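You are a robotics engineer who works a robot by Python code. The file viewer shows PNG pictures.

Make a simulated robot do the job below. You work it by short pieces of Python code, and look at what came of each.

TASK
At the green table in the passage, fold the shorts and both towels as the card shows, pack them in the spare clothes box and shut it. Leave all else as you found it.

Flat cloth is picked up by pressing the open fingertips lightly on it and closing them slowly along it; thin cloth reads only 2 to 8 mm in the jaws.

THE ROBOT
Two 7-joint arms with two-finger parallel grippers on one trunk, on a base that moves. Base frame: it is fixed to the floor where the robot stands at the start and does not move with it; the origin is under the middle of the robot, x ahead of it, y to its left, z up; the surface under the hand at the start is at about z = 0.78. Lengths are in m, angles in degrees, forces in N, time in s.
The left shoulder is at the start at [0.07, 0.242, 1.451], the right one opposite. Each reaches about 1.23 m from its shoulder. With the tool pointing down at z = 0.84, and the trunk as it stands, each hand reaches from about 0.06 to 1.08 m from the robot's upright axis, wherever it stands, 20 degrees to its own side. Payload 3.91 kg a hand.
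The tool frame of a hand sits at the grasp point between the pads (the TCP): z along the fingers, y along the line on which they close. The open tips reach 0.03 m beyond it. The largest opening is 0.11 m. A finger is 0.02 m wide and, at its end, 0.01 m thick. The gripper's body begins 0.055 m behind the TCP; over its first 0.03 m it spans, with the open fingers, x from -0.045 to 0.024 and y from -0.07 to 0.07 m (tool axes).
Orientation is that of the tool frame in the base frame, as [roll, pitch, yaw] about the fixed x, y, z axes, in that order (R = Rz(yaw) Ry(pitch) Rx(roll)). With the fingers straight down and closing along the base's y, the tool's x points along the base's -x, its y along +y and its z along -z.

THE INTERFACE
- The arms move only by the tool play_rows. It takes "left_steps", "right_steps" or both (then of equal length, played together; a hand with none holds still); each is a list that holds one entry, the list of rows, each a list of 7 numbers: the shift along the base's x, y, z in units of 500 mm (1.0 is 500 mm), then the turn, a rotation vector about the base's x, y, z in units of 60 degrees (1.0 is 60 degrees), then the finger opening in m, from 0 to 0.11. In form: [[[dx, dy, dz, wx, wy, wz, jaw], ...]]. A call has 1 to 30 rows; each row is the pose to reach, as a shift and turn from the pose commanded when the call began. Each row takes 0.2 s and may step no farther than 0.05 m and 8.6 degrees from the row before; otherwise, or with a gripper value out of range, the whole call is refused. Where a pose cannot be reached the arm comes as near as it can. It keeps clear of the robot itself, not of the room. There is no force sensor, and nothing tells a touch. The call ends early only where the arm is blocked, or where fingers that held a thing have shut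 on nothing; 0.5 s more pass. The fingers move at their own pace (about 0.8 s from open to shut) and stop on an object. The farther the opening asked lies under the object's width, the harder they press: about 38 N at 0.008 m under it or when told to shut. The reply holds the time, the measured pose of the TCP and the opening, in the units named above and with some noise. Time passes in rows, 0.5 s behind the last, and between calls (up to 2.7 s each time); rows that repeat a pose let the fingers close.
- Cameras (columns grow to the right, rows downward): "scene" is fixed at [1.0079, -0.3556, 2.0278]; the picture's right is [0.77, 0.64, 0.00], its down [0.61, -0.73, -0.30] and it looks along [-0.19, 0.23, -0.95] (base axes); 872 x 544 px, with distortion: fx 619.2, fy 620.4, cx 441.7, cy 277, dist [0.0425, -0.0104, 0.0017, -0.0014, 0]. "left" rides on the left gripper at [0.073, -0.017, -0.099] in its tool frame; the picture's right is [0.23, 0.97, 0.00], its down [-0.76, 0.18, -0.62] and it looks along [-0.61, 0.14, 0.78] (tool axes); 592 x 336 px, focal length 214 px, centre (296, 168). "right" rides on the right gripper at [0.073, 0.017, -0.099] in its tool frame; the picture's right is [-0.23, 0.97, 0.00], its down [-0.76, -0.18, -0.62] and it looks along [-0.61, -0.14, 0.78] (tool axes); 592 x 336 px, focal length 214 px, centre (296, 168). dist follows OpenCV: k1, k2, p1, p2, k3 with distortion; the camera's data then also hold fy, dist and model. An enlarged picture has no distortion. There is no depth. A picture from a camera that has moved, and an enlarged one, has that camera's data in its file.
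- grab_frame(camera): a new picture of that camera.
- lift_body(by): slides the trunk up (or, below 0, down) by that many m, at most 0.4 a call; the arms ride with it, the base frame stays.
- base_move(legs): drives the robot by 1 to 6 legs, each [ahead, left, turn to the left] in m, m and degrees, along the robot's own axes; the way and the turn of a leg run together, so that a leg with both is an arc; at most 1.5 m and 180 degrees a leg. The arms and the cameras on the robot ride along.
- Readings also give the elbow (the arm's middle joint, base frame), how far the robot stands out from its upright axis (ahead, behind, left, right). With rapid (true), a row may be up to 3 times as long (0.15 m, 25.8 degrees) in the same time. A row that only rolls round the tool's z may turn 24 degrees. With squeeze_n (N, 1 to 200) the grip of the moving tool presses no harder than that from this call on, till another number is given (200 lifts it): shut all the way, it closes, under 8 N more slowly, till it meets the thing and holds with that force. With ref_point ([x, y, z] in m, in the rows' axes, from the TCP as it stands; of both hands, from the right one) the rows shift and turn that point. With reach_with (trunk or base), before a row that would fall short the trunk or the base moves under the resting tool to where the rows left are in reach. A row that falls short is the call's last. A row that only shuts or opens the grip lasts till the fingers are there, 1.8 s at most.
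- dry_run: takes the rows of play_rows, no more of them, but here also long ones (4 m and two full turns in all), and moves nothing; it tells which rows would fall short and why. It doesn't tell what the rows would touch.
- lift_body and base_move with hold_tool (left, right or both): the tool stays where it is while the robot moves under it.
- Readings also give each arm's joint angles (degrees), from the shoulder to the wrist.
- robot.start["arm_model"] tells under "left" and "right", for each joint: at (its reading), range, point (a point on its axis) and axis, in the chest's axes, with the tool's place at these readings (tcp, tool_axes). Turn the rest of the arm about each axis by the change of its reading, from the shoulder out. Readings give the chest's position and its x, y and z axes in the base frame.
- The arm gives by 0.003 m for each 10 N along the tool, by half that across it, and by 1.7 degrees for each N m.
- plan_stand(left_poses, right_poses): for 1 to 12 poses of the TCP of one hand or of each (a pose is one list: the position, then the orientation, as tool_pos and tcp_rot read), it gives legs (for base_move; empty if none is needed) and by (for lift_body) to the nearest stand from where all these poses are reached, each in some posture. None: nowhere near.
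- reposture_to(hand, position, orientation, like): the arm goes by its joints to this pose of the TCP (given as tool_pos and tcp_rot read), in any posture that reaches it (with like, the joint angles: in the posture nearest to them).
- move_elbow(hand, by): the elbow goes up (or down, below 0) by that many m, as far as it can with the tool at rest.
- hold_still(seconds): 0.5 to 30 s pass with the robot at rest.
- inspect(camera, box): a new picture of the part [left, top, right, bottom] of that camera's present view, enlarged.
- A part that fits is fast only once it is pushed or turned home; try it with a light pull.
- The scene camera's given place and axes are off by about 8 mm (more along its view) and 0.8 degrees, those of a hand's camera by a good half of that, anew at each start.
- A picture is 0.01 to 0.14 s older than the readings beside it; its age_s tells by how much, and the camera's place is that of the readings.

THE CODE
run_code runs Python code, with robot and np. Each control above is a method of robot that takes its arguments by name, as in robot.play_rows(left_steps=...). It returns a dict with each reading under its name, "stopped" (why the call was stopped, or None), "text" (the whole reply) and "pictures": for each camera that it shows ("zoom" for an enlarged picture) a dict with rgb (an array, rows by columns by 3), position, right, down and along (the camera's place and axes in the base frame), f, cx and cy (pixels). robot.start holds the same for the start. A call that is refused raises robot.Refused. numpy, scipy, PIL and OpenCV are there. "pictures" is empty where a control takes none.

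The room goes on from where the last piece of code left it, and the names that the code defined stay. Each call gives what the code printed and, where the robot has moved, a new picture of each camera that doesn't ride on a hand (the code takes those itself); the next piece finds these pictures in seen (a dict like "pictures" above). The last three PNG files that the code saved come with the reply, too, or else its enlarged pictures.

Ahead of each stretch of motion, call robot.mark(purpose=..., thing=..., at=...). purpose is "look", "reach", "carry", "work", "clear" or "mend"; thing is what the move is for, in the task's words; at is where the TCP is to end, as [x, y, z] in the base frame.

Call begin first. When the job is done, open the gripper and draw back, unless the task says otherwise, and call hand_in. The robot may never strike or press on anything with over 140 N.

Request:
begin()

```text
The code runs in /workdir/runs/start0.
time_s: 0.0
left_tool_pos: [0.4114, 0.1655, 0.8913]
left_tcp_rot: [179.9, -0.2, -179.9]
left_gripper_width: 0.11
left_joint angles: [-17.4, 3.8, -11.9, 130.6, 0.1, -112.7, 12.6]
left_elbow: [-0.057, 0.271, 0.925]
right_tool_pos: [0.7693, -0.4519, 1.0028]
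right_tcp_rot: [180.0, 0.0, 180.0]
right_gripper_width: 0.11
right_joint angles: [34.5, 49.7, -37.1, 93.8, 57.7, -96.0, 26.2]
right_elbow: [0.3021, -0.641, 1.165]
trunk travel left (down, up): [-0.896, 0.044]
robot x, y, heading: [-0.0011, 0.0, 0.2]
stands out: [0.82, 0.27, 0.34, 0.74]
chest position: [0.0079, -0.0042, 1.45]
chest axes: [[1.0, 0.0, -0.0055], [0.0, 1.0, 0.0029], [0.0055, -0.0029, 1.0]]
at 0 s; pictures: scene
```

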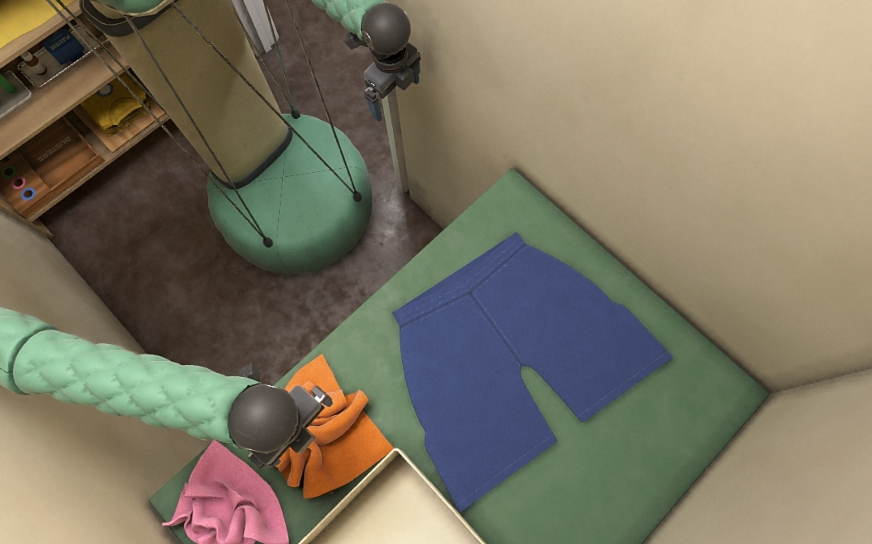

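```python
import os, json
from PIL import Image
print(os.getcwd(), os.listdir('.'))
print(robot.start.keys())
for k,v in robot.start.items():
    if k not in ('pictures','text'): print(k, v)
def save(p,name,scale=1):
    im=Image.fromarray(p['rgb'])
    if scale!=1: im=im.resize((int(im.width*scale),int(im.height*scale)),Image.LANCZOS)
    im.save(name)
P={}
for c in ['left','right','scene']:
    r=robot.grab_frame(camera=c)
    P[c]=r['pictures'][c]
    save(P[c],c+'0.png',2)
    print({k:v for k,v in P[c].items() if k!='rgb'})
```

```text
/workdir/runs/start0 ['now.json', '.link', '.new', '.mark', '.shown', 'printed.txt', 'pics']
dict_keys(['stopped', 'text', 'time_s', 'left_tool_pos', 'left_tcp_rot', 'left_gripper_width', 'left_joint angles', 'left_elbow', 'right_tool_pos', 'right_tcp_rot', 'right_gripper_width', 'right_joint angles', 'right_elbow', 'trunk travel left (down, up)', 'robot x, y, heading', 'stands out', 'chest position', 'chest axes', 'pictures', 'arm_model'])
stopped None
time_s 0.0
left_tool_pos [0.4114, 0.1655, 0.8913]
left_tcp_rot [179.9, -0.2, -179.9]
left_gripper_width 0.11
left_joint angles [-17.4, 3.8, -11.9, 130.6, 0.1, -112.7, 12.6]
left_elbow [-0.057, 0.271, 0.925]
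right_tool_pos [0.7693, -0.4519, 1.0028]
right_tcp_rot [180.0, 0.0, 180.0]
right_gripper_width 0.11
right_joint angles [34.5, 49.7, -37.1, 93.8, 57.7, -96.0, 26.2]
right_elbow [0.3021, -0.641, 1.165]
trunk travel left (down, up) [-0.896, 0.044]
robot x, y, heading [-0.0011, 0.0, 0.2]
stands out [0.82, 0.27, 0.34, 0.74]
chest position [0.0079, -0.0042, 1.45]
chest axes [[1.0, 0.0, -0.0055], [0.0, 1.0, 0.0029], [0.0055, -0.0029, 1.0]]
arm_model {'left': {'at': [-17.42, 3.83, -11.88, 130.63, 0.12, -112.71, 12.57], 'range': [[-66.0, 170.0], [-23.0, 147.0], [-147.0, 147.0], [2.0, 144.0], [-164.0, 164.0], [-115.0, 115.0], [-172.0, 172.0]], 'point': [[0.0621, 0.1601, 0.0006], [0.0621, 0.2468, 0.0003], [0.0145, 0.2571, -0.1544], [-0.0621, 0.2737, -0.5266], [0.0956, 0.2388, -0.498], [0.4004, 0.1716, -0.3645], [0.4007, 0.1713, -0.4195]], 'axis': [[0.0, -1.0, 0.0029], [0.9557, -0.0009, -0.2942], [0.2936, -0.0639, 0.9538], [-0.2159, -0.9764, 0.001], [-0.8979, 0.1981, -0.3931], [-0.2167, -0.9762, 0.003], [-0.0068, 0.0045, 1.0]], 'slides': [False, False, False, False, False, False, False], 'tcp': [0.4016, 0.1707, -0.5545], 'tool_axes': [[-1.0, -0.0009, -0.0068], [-0.0009, 1.0, -0.0045], [0.0068, -0.0045, -1.0]]}, 'right': {'at': [34.46, 49.71, -37.09, 93.79, 57.7, -95.98, 26.17], 'range': [[-66.0, 170.0], [-23.0, 147.0], [-147.0, 147.0], [2.0, 144.0], [-164.0, 164.0], [-115.0, 115.0], [-172.0, 172.0]], 'point': [[0.0621, -0.1516, 0.0015], [0.0621, -0.2382, 0.0018], [0.1219, -0.3623, -0.084], [0.2956, -0.6371, -0.2815], [0.4538, -0.5942, -0.2832], [0.7564, -0.4449, -0.2456], [0.7569, -0.4452, -0.3006]], 'axis': [[0.0, -1.0, 0.0029], [-0.8215, -0.0017, -0.5703], [0.3688, -0.7644, -0.5289], [0.1483, -0.5134, 0.8453], [0.8912, 0.4398, 0.1108], [0.4415, -0.8972, 0.0098], [0.0103, -0.0059,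 -0.9999]], 'slides': [False, False, False, False, False, False, False], 'tcp': [0.7583, -0.446, -0.4356], 'tool_axes': [[-0.9999, -0.0006, -0.0103], [-0.0005, 1.0, -0.0059], [0.0103, -0.0059, -0.9999]]}}
{'position': array([0.3386, 0.1488, 0.9902]), 'right': array([-0.2274,  0.9738,  0.0024]), 'down': array([0.7647, 0.177 , 0.6196]), 'along': array([ 0.6029,  0.1428, -0.7849]), 'f': 214.4, 'cx': 296.0, 'cy': 168.0, 'age_s': 0.099}
{'position': array([ 0.6957, -0.4342,  1.1012]), 'right': array([ 2.274e-01,  9.738e-01, -2.000e-04]), 'down': array([ 0.7626, -0.178 ,  0.6219]), 'along': array([ 0.6056, -0.1417, -0.783 ]), 'f': 214.4, 'cx': 296.0, 'cy': 168.0, 'age_s': 0.106}
{'position': array([ 1.0079, -0.3556,  2.0278]), 'right': array([0.765 , 0.6441, 0.    ]), 'down': array([ 0.6143, -0.7296, -0.3005]), 'along': array([-0.1935,  0.2299, -0.9538]), 'f': 619.2, 'cx': 441.7, 'cy': 277.0, 'fy': 620.4, 'dist': array([ 0.0425, -0.0104,  0.0017, -0.0014,  0.    ]), 'model': 'radial', 'age_s': 0.1}
at 0 s; pictures: left0.png, right0.png, scene0.png
```

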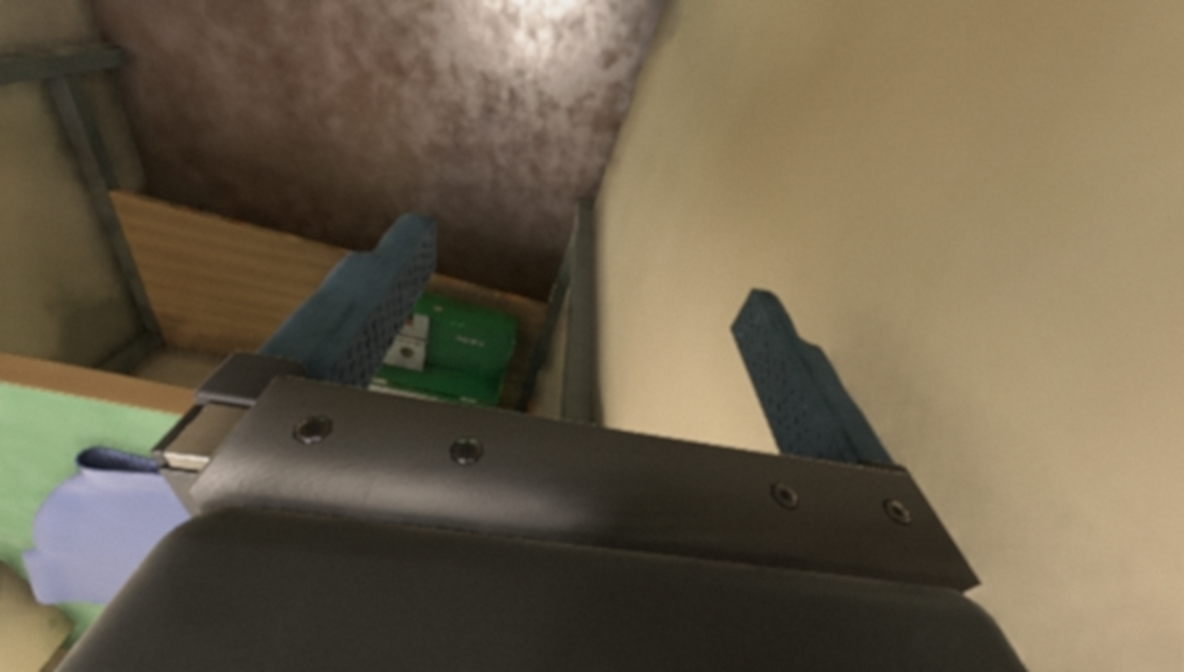

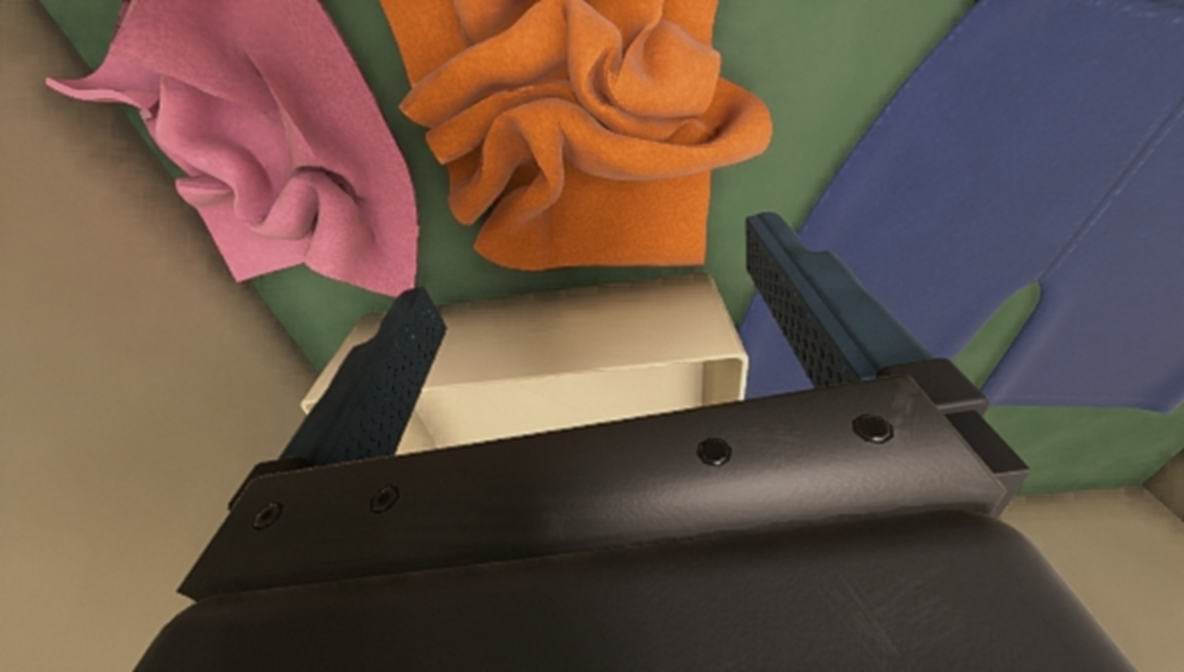

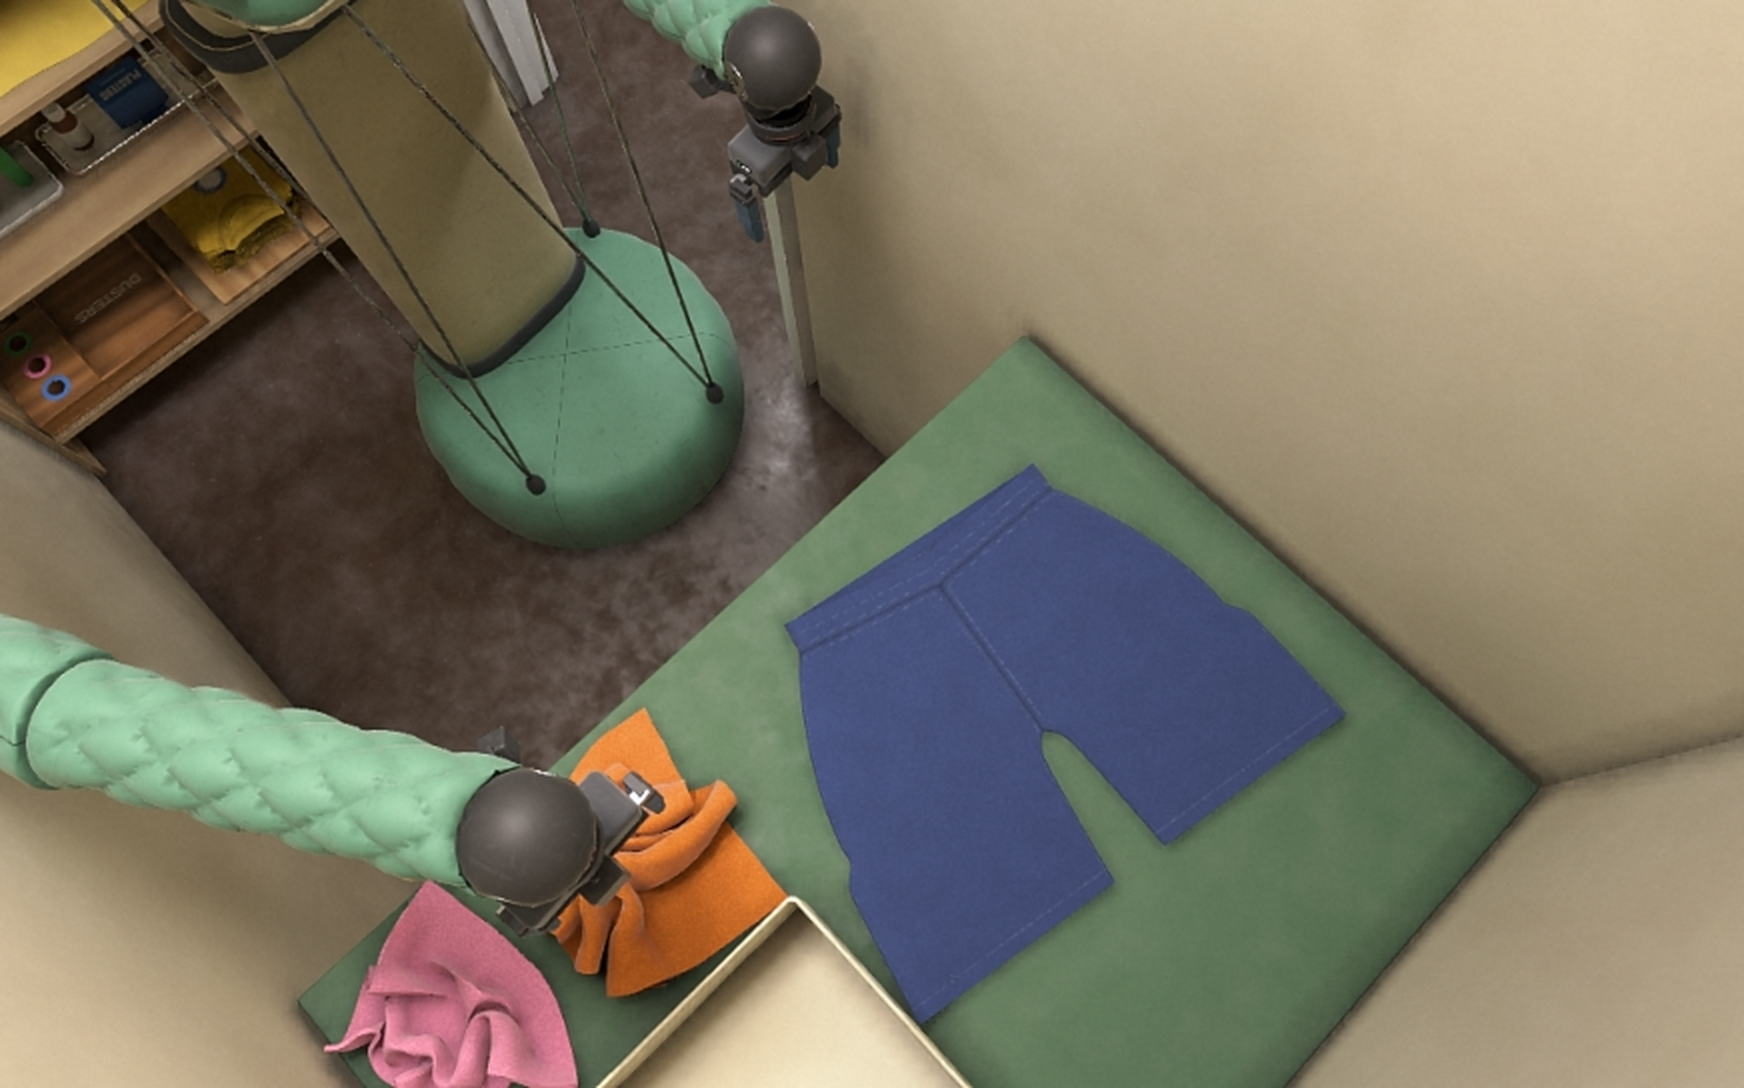

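```python
import cv2
from scipy.spatial.transform import Rotation as Rot
def proj(p,X):
    X=np.asarray(X,float); d=X-np.array(p['position'])
    x=d@np.array(p['right']); y=d@np.array(p['down']); z=d@np.array(p['along'])
    x=x/z; y=y/z
    if 'dist' in p and p['dist'] is not None:
        k1,k2,p1,p2,k3=p['dist']; r2=x*x+y*y
        rad=1+k1*r2+k2*r2*r2+k3*r2**3
        x,y=x*rad+2*p1*x*y+p2*(r2+2*x*x), y*rad+p1*(r2+2*y*y)+2*p2*x*y
    u=p['f']*x+p['cx']; v=p.get('fy',p['f'])*y+p['cy']
    return np.stack([u,v],-1), z
def ray(p,u,v):
    x=(u-p['cx'])/p['f']; y=(v-p['cy'])/p.get('fy',p['f'])
    if 'dist' in p and p['dist'] is not None:
        K=np.eye(3)
        x,y=cv2.undistortPoints(np.array([[[x,y]]],float),K,np.array(p['dist'],float))[0,0]
    d=x*np.array(p['right'])+y*np.array(p['down'])+np.array(p['along'])
    return d/np.linalg.norm(d)
def unp(p,u,v,z=0.78):
    d=ray(p,u,v); o=np.array(p['position']); return o+d*(z-o[2])/d[2]
def tri(*obs):
    A=np.zeros((3,3)); b=np.zeros(3)
    for p,u,v in obs:
        d=ray(p,u,v); M=np.eye(3)-np.outer(d,d); A+=M; b+=M@np.array(p['position'])
    X=np.linalg.solve(A,b)
    return X,[np.linalg.norm(np.cross(ray(p,u,v),X-np.array(p['position']))) for p,u,v in obs]
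def topdown(p,name,xr=(0.45,1.4),yr=(-0.95,0.35),z=0.78,res=0.001,grid=0.1,marks=()):
    xs=np.arange(xr[1],xr[0],-res); ys=np.arange(yr[1],yr[0],-res)
    X,Y=np.meshgrid(xs,ys,indexing='ij')
    uv,zz=proj(p,np.stack([X,Y,np.full_like(X,z)],-1))
    uv[zz<=0]=-1
    im=cv2.remap(p['rgb'],uv[...,0].astype(np.float32),uv[...,1].astype(np.float32),cv2.INTER_CUBIC)
    raw=im.copy()
    if grid:
        ov=im.copy()
        for x in np.arange(np.ceil(xr[0]/grid)*grid,xr[1],grid):
            r=int(round((xr[1]-x)/res)); cv2.line(ov,(0,r),(im.shape[1],r),(255,255,255),1); cv2.putText(im,'%.2f'%x,(2,r-2),0,0.45,(255,255,0),1);cv2.putText(ov,'%.2f'%x,(2,r-2),0,0.45,(255,255,0),1)
        for y in np.arange(np.ceil(yr[0]/grid)*grid,yr[1],grid):
            c=int(round((yr[1]-y)/res)); cv2.line(ov,(c,0),(c,im.shape[0]),(255,255,255),1); cv2.putText(im,'%.2f'%y,(c+2,12),0,0.45,(255,255,0),1);cv2.putText(ov,'%.2f'%y,(c+2,12),0,0.45,(255,255,0),1)
        im=cv2.addWeighted(im,0.7,ov,0.3,0)
    for m in marks:
        cv2.circle(im,(int(round((yr[1]-m[1])/res)),int(round((xr[1]-m[0])/res))),4,(255,0,0),1)
    if name: Image.fromarray(im).save(name)
    return raw
topdown(P['scene'],'td0.png')
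S=P['scene']
for n,(u,v) in dict(tNL=(1027,336),tFL=(1541,787),tNR=(298,1003),wl=(1033,465),wr=(786,625),hl_out=(1345,716),hl_in=(1166,846),hr_in=(1113,882),hr_out=(922,1022),crotch=(1048,731)).items():
    print(n,unp(S,u/2-.25,v/2-.25).round(3))
print(tri((S,792/2,898/2),(P['right'],746/2,358/2)))
print(tri((S,326/2,1049/2),(P['right'],47/2,82/2)))
print(tri((S,612/2,996/2),(P['right'],474/2,247/2)))
print(tri((S,1048/2,731/2),(P['right'],1035/2,282/2)))
print(tri((S,1345/2,716/2),(P['right'],1172/2,410/2)))
```

```text
tNL [0.713 0.244 0.78 ]
tFL [1.406 0.18  0.78 ]
tNR [ 0.618 -0.743  0.78 ]
wl [0.813 0.126 0.78 ]
wr [ 0.726 -0.179  0.78 ]
hl_out [1.221 0.115 0.78 ]
hl_in [ 1.159 -0.105  0.78 ]
hr_in [ 1.139 -0.166  0.78 ]
hr_out [ 1.078 -0.383  0.78 ]
crotch [ 1.002 -0.091  0.78 ]
(array([ 0.91809826, -0.37488393,  0.87162558]), [np.float64(0.0015244258719734512), np.float64(0.001524425871973581)])
(array([ 0.67063778, -0.74302213,  0.8181344 ]), [np.float64(0.008431731832676426), np.float64(0.008431731832676434)])
(array([ 0.8358675 , -0.56035529,  0.77463463]), [np.float64(0.007502755716823474), np.float64(0.007502755716823561)])
(array([ 0.99862267, -0.08129092,  0.75390849]), [np.float64(0.005178872932696124), np.float64(0.005178872932696089)])
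(array([1.2184278 , 0.12659292, 0.76538136]), [np.float64(0.008168867334729378), np.float64(0.008168867334729442)])
at 0 s; pictures: td0.png
```

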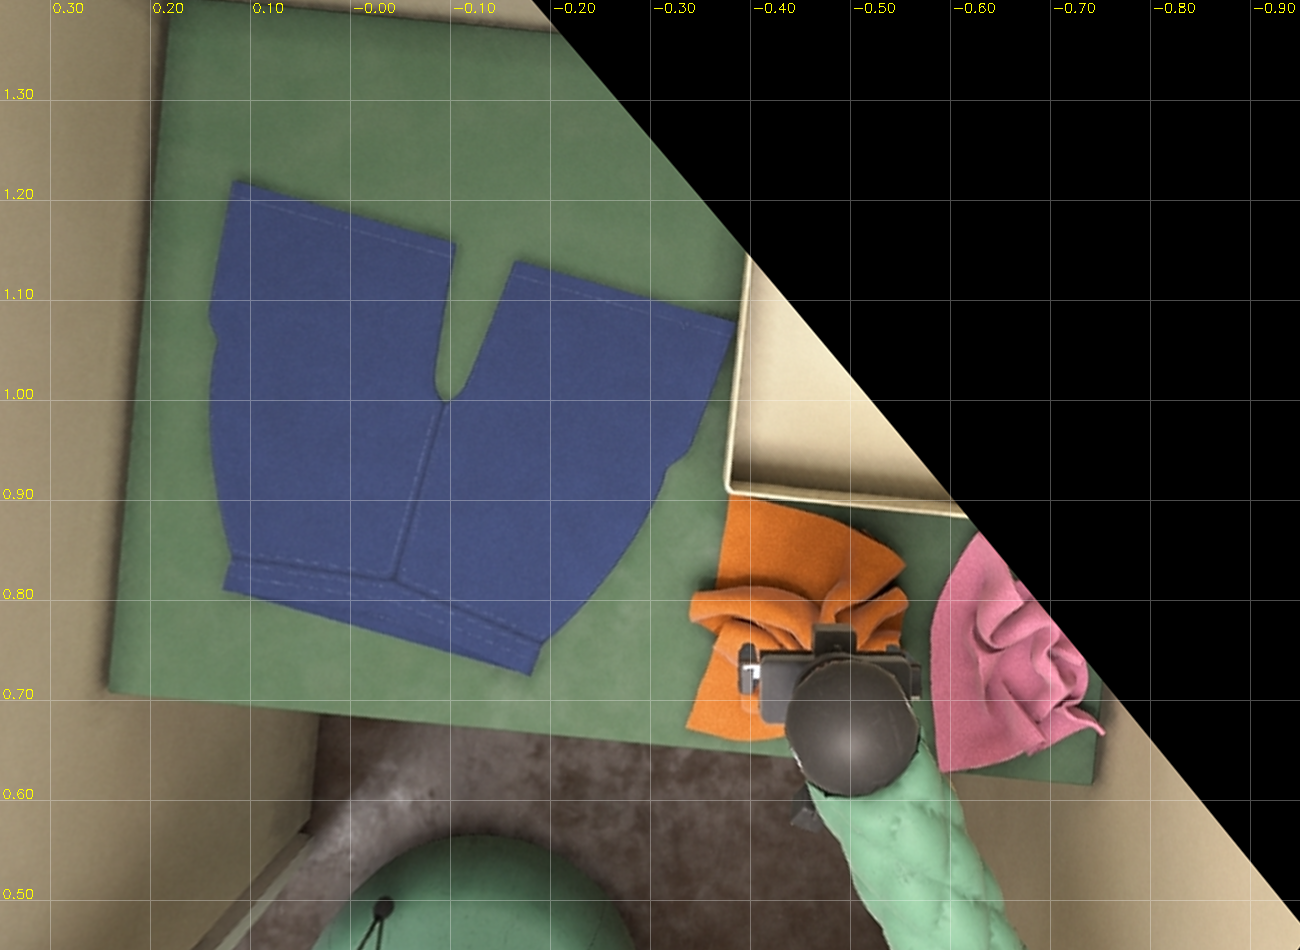

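```python
for n,(u,v) in dict(wallL_floor1=(820,395),wallL_floor2=(888,457),frame=(808,385),wallR1=(105,478),wallR2=(288,705),shelf1=(75,440),door=(535,103)).items():
    print(n,unp(S,u/2-.25,v/2-.25,0).round(3))
topdown(S,'floor.png',xr=(-1.0,1.0),yr=(-1.0,0.8),z=0,res=0.002)
r=robot.inspect(camera='scene',box=[0,0,290,230]); save(r['pictures']['zoom'],'z1.png')
print(r['pictures']['zoom']['rgb'].shape)
r=robot.inspect(camera='scene',box=[130,330,470,544]); save(r['pictures']['zoom'],'z2.png')
print(robot.start['text'])
```

```text
wallL_floor1 [0.317 0.288 0.   ]
wallL_floor2 [0.486 0.275 0.   ]
frame [0.288 0.289 0.   ]
wallR1 [-0.519 -0.624  0.   ]
wallR2 [ 0.017 -0.691  0.   ]
shelf1 [-0.613 -0.611  0.   ]
door [-0.501  0.397  0.   ]
(545, 872, 3)
time_s: 0.0
left_tool_pos: [0.4114, 0.1655, 0.8913]
left_tcp_rot: [179.9, -0.2, -179.9]
left_gripper_width: 0.11
left_joint angles: [-17.4, 3.8, -11.9, 130.6, 0.1, -112.7, 12.6]
left_elbow: [-0.057, 0.271, 0.925]
right_tool_pos: [0.7693, -0.4519, 1.0028]
right_tcp_rot: [180.0, 0.0, 180.0]
right_gripper_width: 0.11
right_joint angles: [34.5, 49.7, -37.1, 93.8, 57.7, -96.0, 26.2]
right_elbow: [0.3021, -0.641, 1.165]
trunk travel left (down, up): [-0.896, 0.044]
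robot x, y, heading: [-0.0011, 0.0, 0.2]
stands out: [0.82, 0.27, 0.34, 0.74]
chest position: [0.0079, -0.0042, 1.45]
chest axes: [[1.0, 0.0, -0.0055], [0.0, 1.0, 0.0029], [0.0055, -0.0029, 1.0]]
at 0 s; pictures: floor.png, z1.png, z2.png
```

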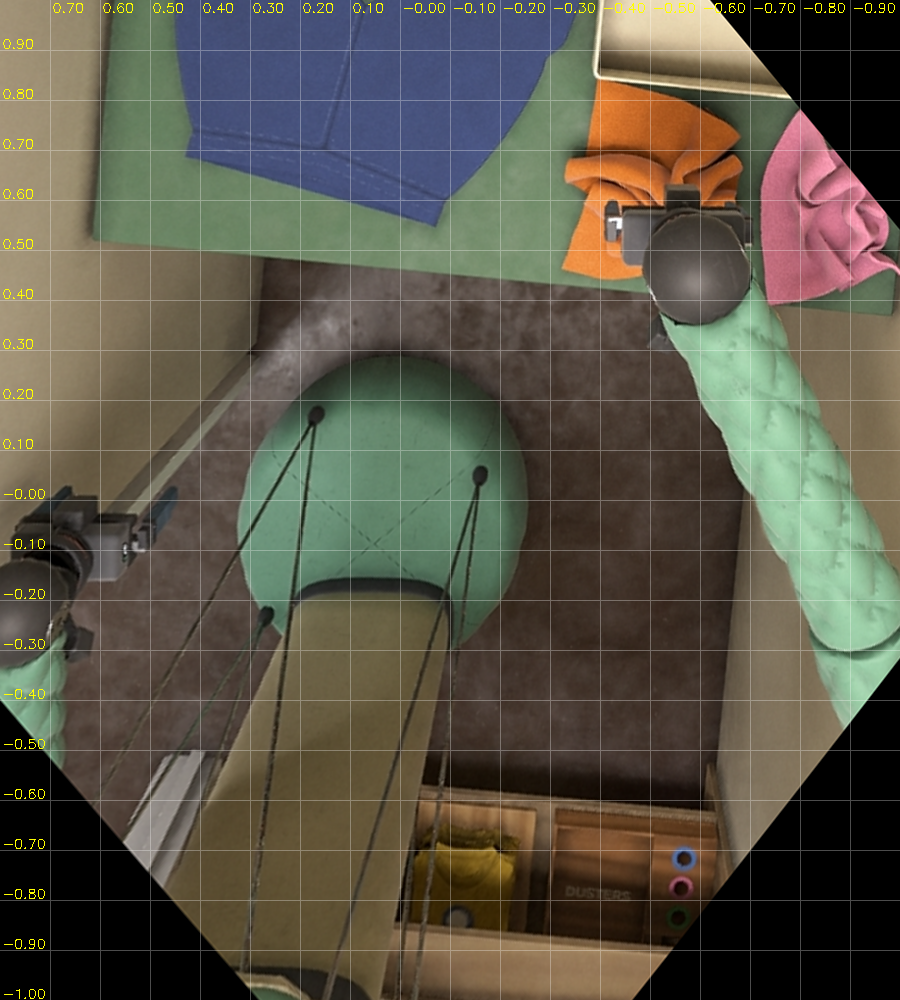

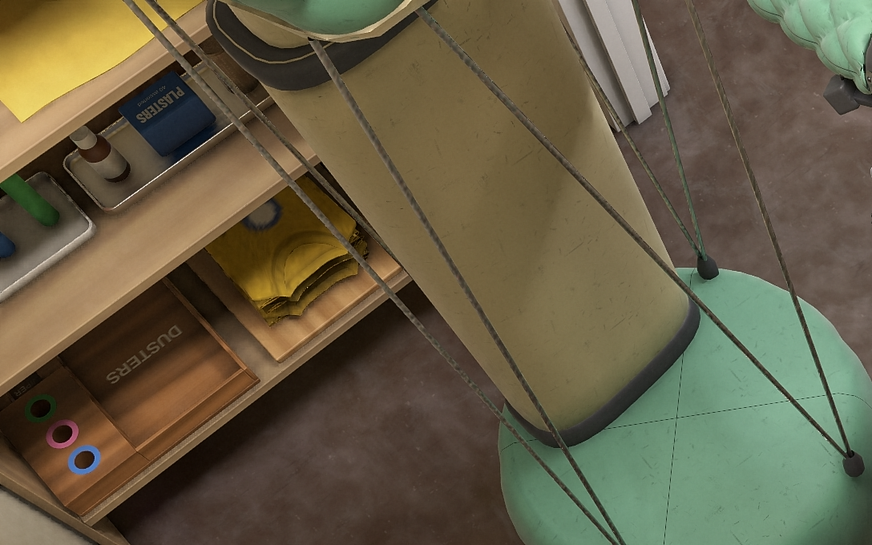

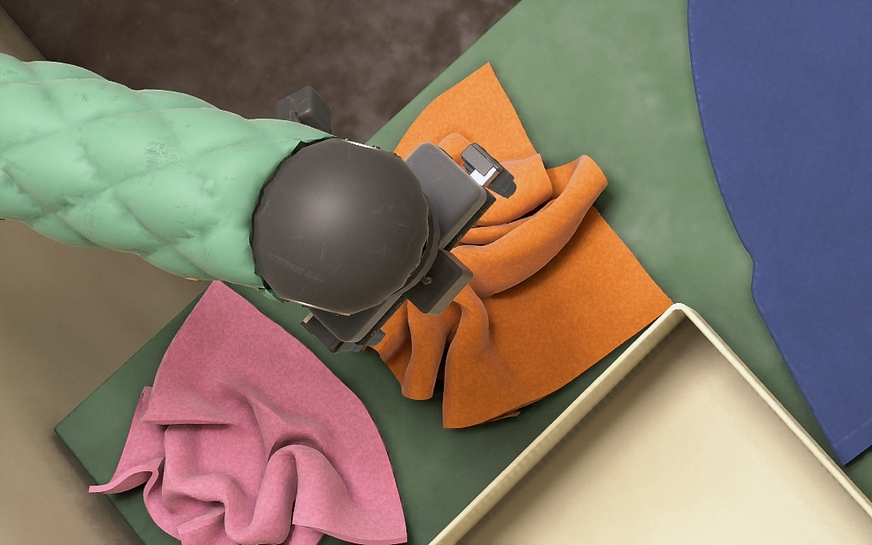

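```python
from scipy.optimize import least_squares
AM=robot.start['arm_model']
ST={k:v for k,v in robot.start.items() if k!='pictures'}
def upd(r):
    for k,v in r.items():
        if k not in('pictures',): ST[k]=v
    return r
def fk(hand,q,chest=None):
    m=AM[hand]; 
    cp,ca=(np.array(ST['chest position']),np.array(ST['chest axes']).T) if chest is None else chest
    R=np.eye(3); t=np.zeros(3); pts=[]
    for i in range(7):
        p=np.array(m['point'][i]); a=np.array(m['axis'][i]); a=a/np.linalg.norm(a)
        pts.append(R@p+t)
        Ri=Rot.from_rotvec(a*np.radians(q[i]-m['at'][i])).as_matrix()
        t=t+R@(p-Ri@p); R=R@Ri
    tcp=R@np.array(m['tcp'])+t; Rt=R@np.array(m['tool_axes']).T
    return ca@tcp+cp, ca@Rt, (ca@np.array(pts).T).T+cp
def RM(rpy): return Rot.from_euler('xyz',rpy,degrees=True).as_matrix()
def RPY(R): return Rot.from_matrix(R).as_euler('xyz',degrees=True)
for h in ['left','right']:
    p,R,pts=fk(h,ST[h+'_joint angles']); print(p,RPY(R),pts[3])
# room frame
TH=np.radians(-5.4); EA=np.array([np.cos(TH),np.sin(TH),0]); EB=np.array([-np.sin(TH),np.cos(TH),0]); O=np.array([0.6655,-0.2495,0])
def W(a,b,z): return O+a*EA+b*EB+np.array([0,0,z])
def AB(X): X=np.asarray(X,float); d=X-O; return np.stack([d@EA,d@EB,X[...,2]],-1)
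def ik(hand,p,R,q0,chest=None,elb=None,w=0.002):
    rg=np.array(AM[hand]['range']); q0=np.clip(np.array(q0,float),rg[:,0]+.01,rg[:,1]-.01)
    def f(q):
        pp,RR,pts=fk(hand,q,chest)
        e=[*(pp-p)*10,*Rot.from_matrix(RR@R.T).as_rotvec()*3,*np.radians(q-q0)*w]
        if elb is not None: e.append(0.3*(AB(pts[3])[1]-elb))
        return e
    s=least_squares(f,q0,bounds=(rg[:,0],rg[:,1]))
    pp,RR,pts=fk(hand,s.x,chest)
    return s.x,np.linalg.norm(pp-p),np.degrees(np.linalg.norm(Rot.from_matrix(RR@R.T).as_rotvec())),pts
print(AB(ST['right_elbow']),AB(ST['left_elbow']),AB([0,0,0]))
from scipy.spatial.transform import Slerp
def Ry(d): return Rot.from_euler('y',d,degrees=True).as_matrix()
def Rz(d): return Rot.from_euler('z',d,degrees=True).as_matrix()
def Rx(d): return Rot.from_euler('x',d,degrees=True).as_matrix()
RD=RM([180,0,180])
p0=np.array(ST['right_tool_pos']); p1=np.array([0.66,-0.2,1.17]); R1=Rz(-8)@Ry(-50)@RD
q=ST['right_joint angles']; sl=Slerp([0,1],Rot.from_matrix([RD,R1]))
for s in np.linspace(0,1,9):
    q,e,er,pts=ik('right',p0+(p1-p0)*s,sl(s).as_matrix(),q)
    print(q.round(0),round(e,4),AB(pts[3]).round(3))
print(robot.dry_run(right_steps=[[[*((p1-p0)/0.5),*(Rot.from_matrix(R1@RD.T).as_rotvec(degrees=True)/60),0.11]]])['text'])
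```

```text
[0.40664858 0.16776873 0.8936923 ] [-1.79896111e+02  7.75737016e-02 -1.79920500e+02] [-0.05691983  0.27073173  0.92447681]
[ 0.7640196  -0.44872552  1.00935797] [-179.82552126    0.29473801 -179.97866452] [ 0.30218947 -0.64041628  1.16512587]
[-0.32494381 -0.42396147  1.165     ] [-0.7682769   0.45019675  0.925     ] [-0.68602651  0.18576363  0.        ]
[ 35.  49. -37.  92.  58. -96.  25.] 0.0 [-0.322 -0.42   1.163]
[ 33.  50. -36. 100.  55. -93.  31.] 0.0 [-0.336 -0.428  1.161]
[ 31.  51. -35. 106.  50. -91.  37.] 0.0 [-0.346 -0.432  1.157]
[ 29.  50. -35. 112.  45. -90.  42.] 0.0 [-0.353 -0.432  1.152]
[ 29.  50. -35. 118.  39. -89.  47.] 0.0 [-0.356 -0.428  1.144]
[ 28.  49. -36. 123.  33. -90.  51.] 0.0 [-0.356 -0.42   1.134]
[ 28.  47. -37. 127.  26. -91.  55.] 0.0 [-0.352 -0.407  1.123]
[ 28.  45. -39. 131.  18. -92.  58.] 0.0 [-0.345 -0.39   1.11 ]
[ 29.  42. -42. 134.   9. -94.  60.] 0.0 [-0.336 -0.369  1.097]
every row is in reach
at 0 s; pictures: scene
```

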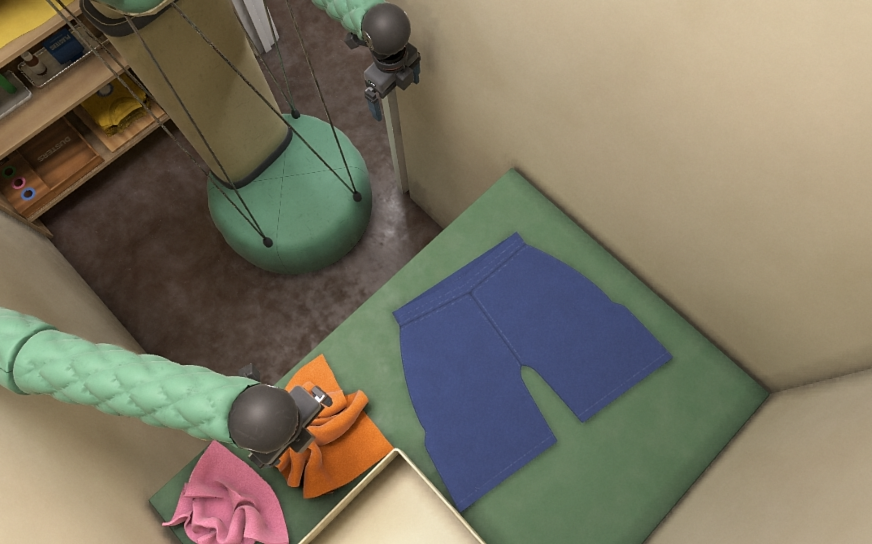

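```python
p1=np.array([0.68,-0.24,1.12]); R1=Rz(-12)@Ry(-48)@RD
q0=np.array(ST['right_joint angles'])
q1,e,er,pts=ik('right',p1,R1,[20,5,0,125,0,-90,0],elb=-0.10)
print(q1.round(0),e,er,AB(pts[3]))
ok=True
for s in np.linspace(0,1,9):
    p,R,pts=fk('right',q0+(q1-q0)*s); print(p.round(3),AB(pts[3]).round(3))
    if AB(pts[3])[1]<-0.426: ok=False
if ok and e<0.002:
    robot.mark(purpose='look',thing='the card and the spare clothes box',at=p1.tolist())
    r=upd(robot.reposture_to(hand='right',position=p1.tolist(),orientation=RPY(R1).tolist(),like=q1.tolist())); print(r['text'])
    P['r1']=robot.grab_frame(camera='right')['pictures']['right']
    Image.fromarray(P['r1']['rgb'][::-1,::-1]).resize((1184,672),Image.LANCZOS).save('r1.png')
```

```text
[  7.   7.  -8. 129.  -9. -90.  19.] 4.870528397459725e-08 1.269430531730194e-05 [-0.48540973 -0.09996695  0.92195791]
[ 0.764 -0.449  1.009] [-0.325 -0.423  1.165]
[ 0.768 -0.386  1.006] [-0.327 -0.389  1.123]
[ 0.768 -0.331  1.01 ] [-0.335 -0.352  1.083]
[ 0.764 -0.285  1.022] [-0.349 -0.314  1.046]
[ 0.756 -0.25   1.039] [-0.368 -0.273  1.012]
[ 0.744 -0.229  1.059] [-0.392 -0.231  0.982]
[ 0.728 -0.22   1.081] [-0.42  -0.188  0.956]
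[ 0.707 -0.224  1.102] [-0.451 -0.144  0.936]
[ 0.68 -0.24  1.12] [-0.485 -0.1    0.922]
time_s: 2.4
left_tool_pos: [0.4116, 0.1654, 0.8915]
left_tcp_rot: [179.9, -0.3, -179.9]
left_gripper_width: 0.11
left_joint angles: [-17.3, 3.8, -12.0, 130.5, 0.0, -112.9, 12.6]
left_elbow: [-0.056, 0.27, 0.924]
right_tool_pos: [0.6798, -0.2405, 1.1196]
right_tcp_rot: [179.9, 47.9, 167.9]
right_gripper_width: 0.11
right_joint angles: [29.2, 47.2, -45.7, 130.0, 10.5, -89.8, 66.9]
right_elbow: [0.281, -0.621, 1.125]
trunk travel left (down, up): [-0.896, 0.044]
robot x, y, heading: [-0.0011, 0.0, 0.2]
stands out: [0.72, 0.27, 0.34, 0.72]
chest position: [0.0068, -0.003, 1.4499]
chest axes: [[1.0, 0.0, -0.0047], [0.0, 1.0, 0.002], [0.0047, -0.002, 1.0]]
at 2 s; pictures: scene, r1.png
```

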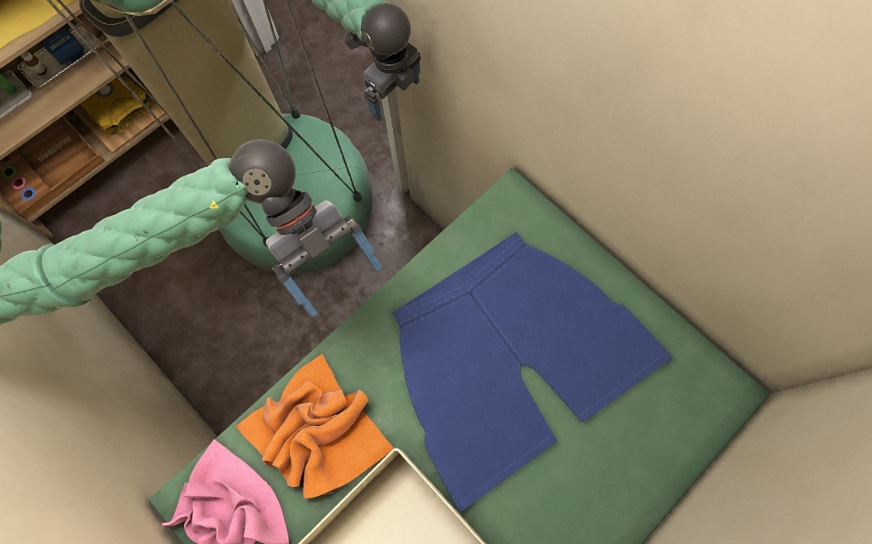

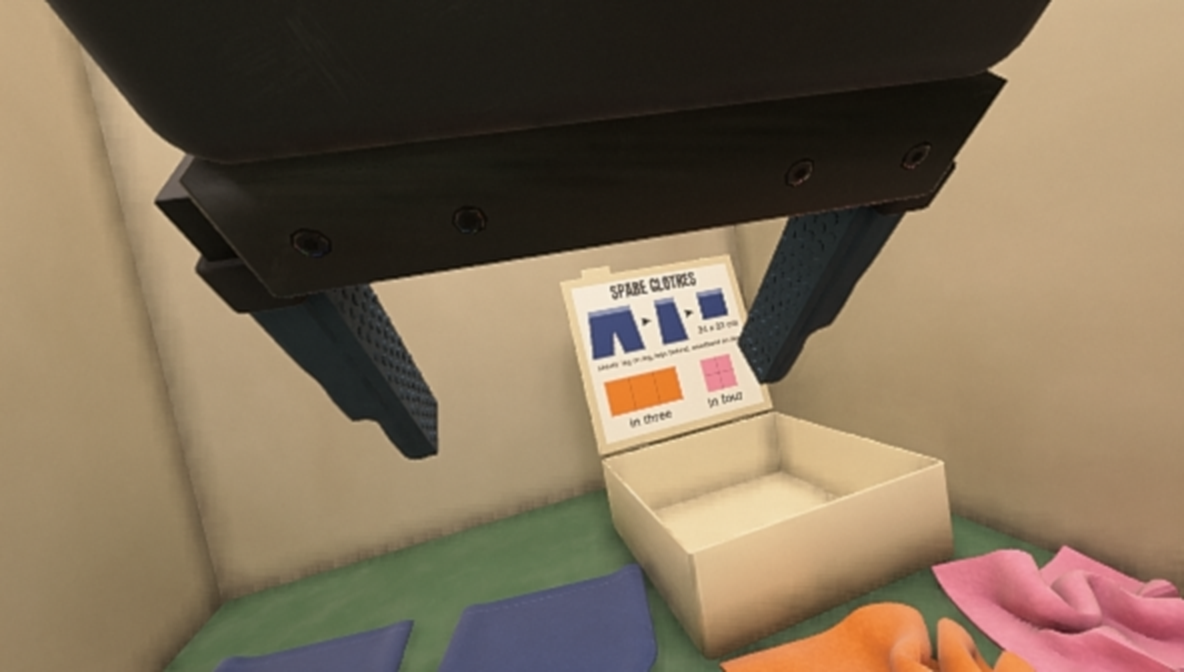

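```python
def zoom(cam,box,name,flip=False,scale=1):
    z=robot.inspect(camera=cam,box=box)['pictures']['zoom']
    a=z['rgb'][::-1,::-1] if flip else z['rgb']
    im=Image.fromarray(a)
    if scale!=1: im=im.resize((int(im.width*scale),int(im.height*scale)),Image.LANCZOS)
    im.save(name); return z
Z={}
Z['card']=zoom('right',[592-400,336-232,592-270,336-120],'card.png',True,2)
Z['card2']=zoom('right',[592-385,336-192,592-290,336-138],'card2.png',True,2)
Z['tow']=zoom('scene',[140,340,410,544],'tow.png',False,1.6)
S1=robot.grab_frame(camera='scene')['pictures']['scene']
```

```text
at 2 s; pictures: card.png, card2.png, tow.png
```

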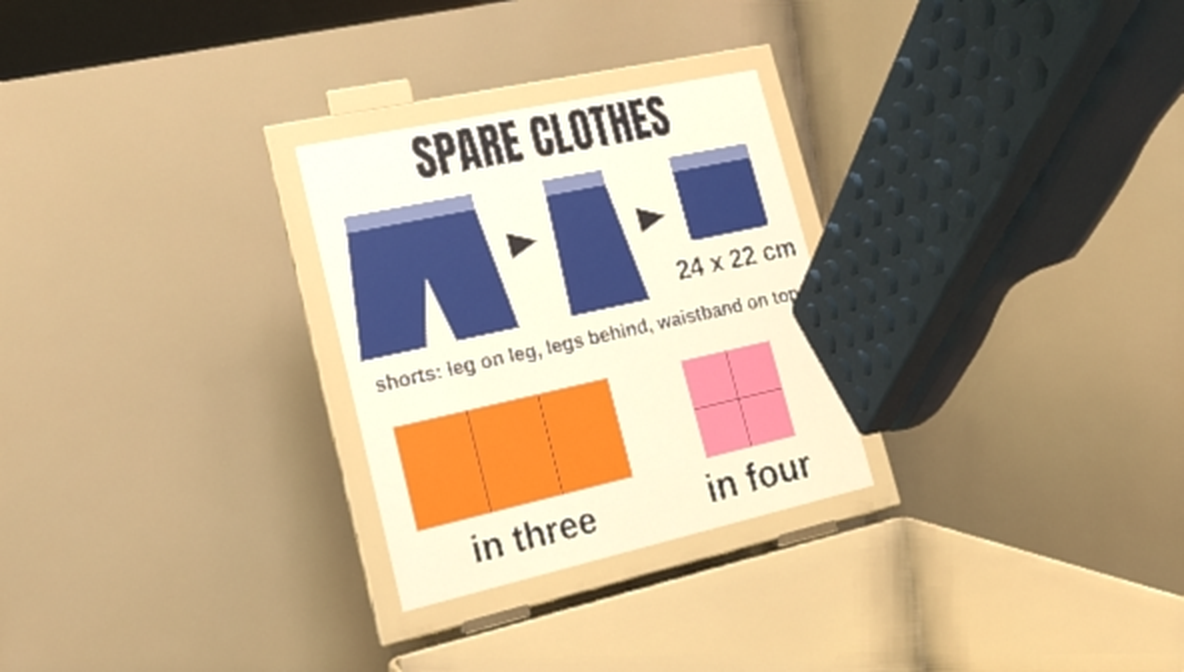

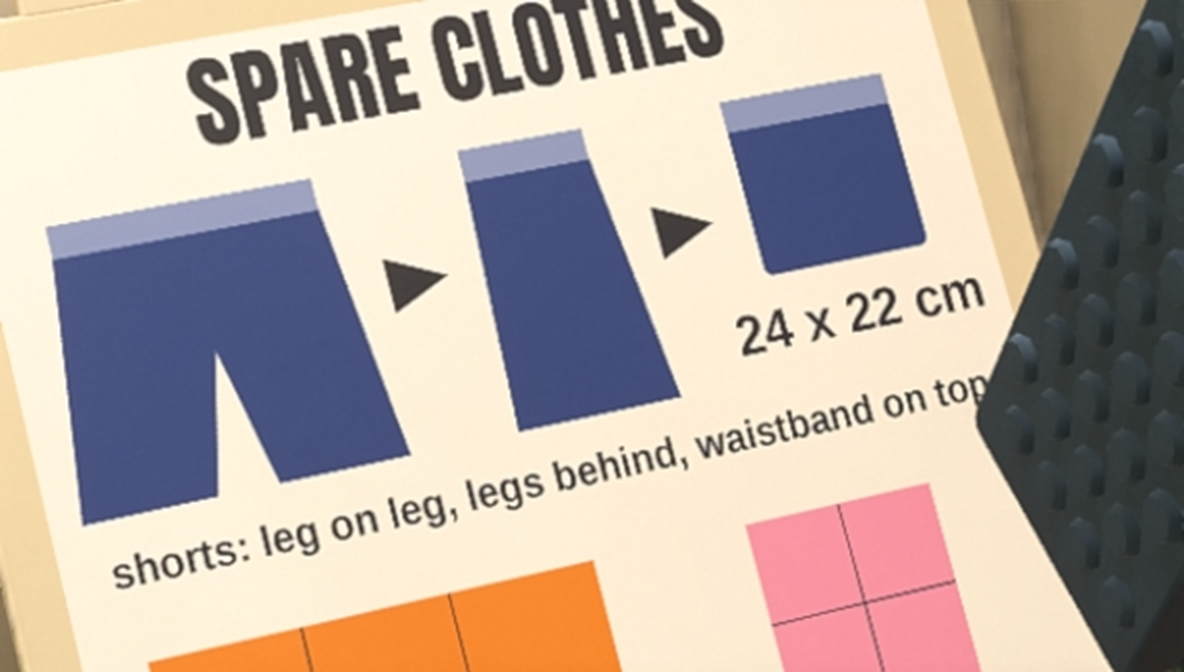

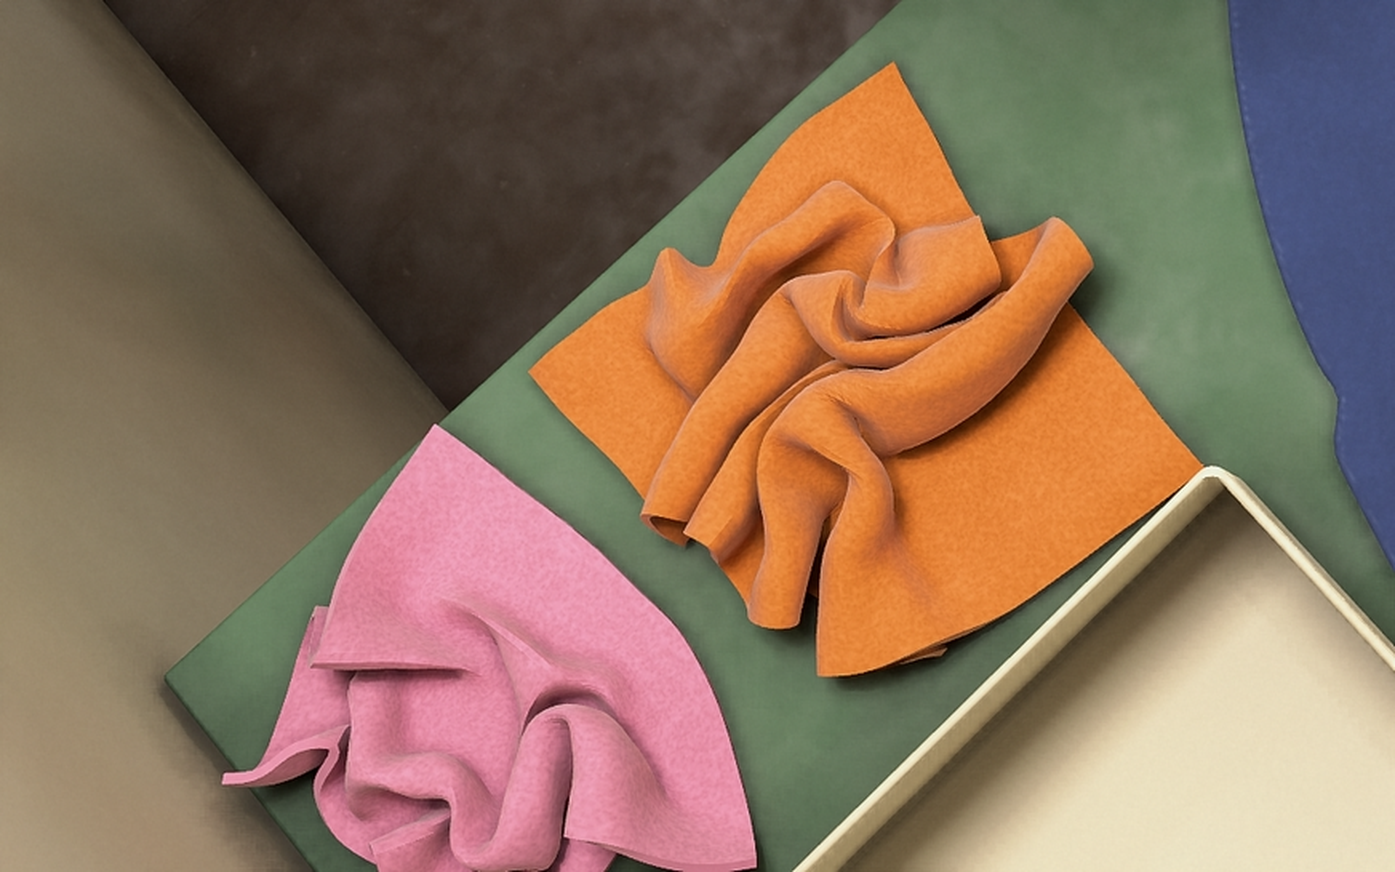

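```python
Z['r1box']=zoom('right',[100,0,330,130],'r1box.png',True,2)
Z['r1sh']=zoom('right',[250,0,500,140],'r1sh.png',True,2)
ST1=dict(ST)
Z['s_rg']=zoom('scene',[260,190,400,330],'srg.png',False,1.5)
Z['s_lg']=robot.inspect(camera='scene',box=[340,20,450,130])['pictures']['zoom']
robot.mark(purpose='reach',thing='the shorts on the green table',at=[0.90,-0.52,1.12])
r=upd(robot.move_elbow(hand='right',by=-0.19)); print(r['text'])
```

```text
time_s: 4.6
left_tool_pos: [0.4116, 0.1661, 0.8913]
left_tcp_rot: [179.9, -0.3, -180.0]
left_gripper_width: 0.11
left_joint angles: [-17.2, 3.7, -12.1, 130.4, -0.1, -113.0, 12.7]
left_elbow: [-0.055, 0.27, 0.924]
right_tool_pos: [0.6794, -0.2394, 1.1201]
right_tcp_rot: [179.9, 47.8, 168.0]
right_gripper_width: 0.11
right_joint angles: [8.4, 14.9, -13.0, 129.9, -5.3, -91.6, 27.5]
right_elbow: [0.182, -0.373, 0.937]
trunk travel left (down, up): [-0.896, 0.044]
robot x, y, heading: [-0.0011, 0.0, 0.2]
stands out: [0.72, 0.27, 0.34, 0.45]
chest position: [0.0059, -0.0001, 1.4499]
chest axes: [[1.0, -0.0001, -0.0041], [0.0001, 1.0, 0.0], [0.0041, 0.0, 1.0]]
at 5 s; pictures: scene, r1box.png, r1sh.png, srg.png
```

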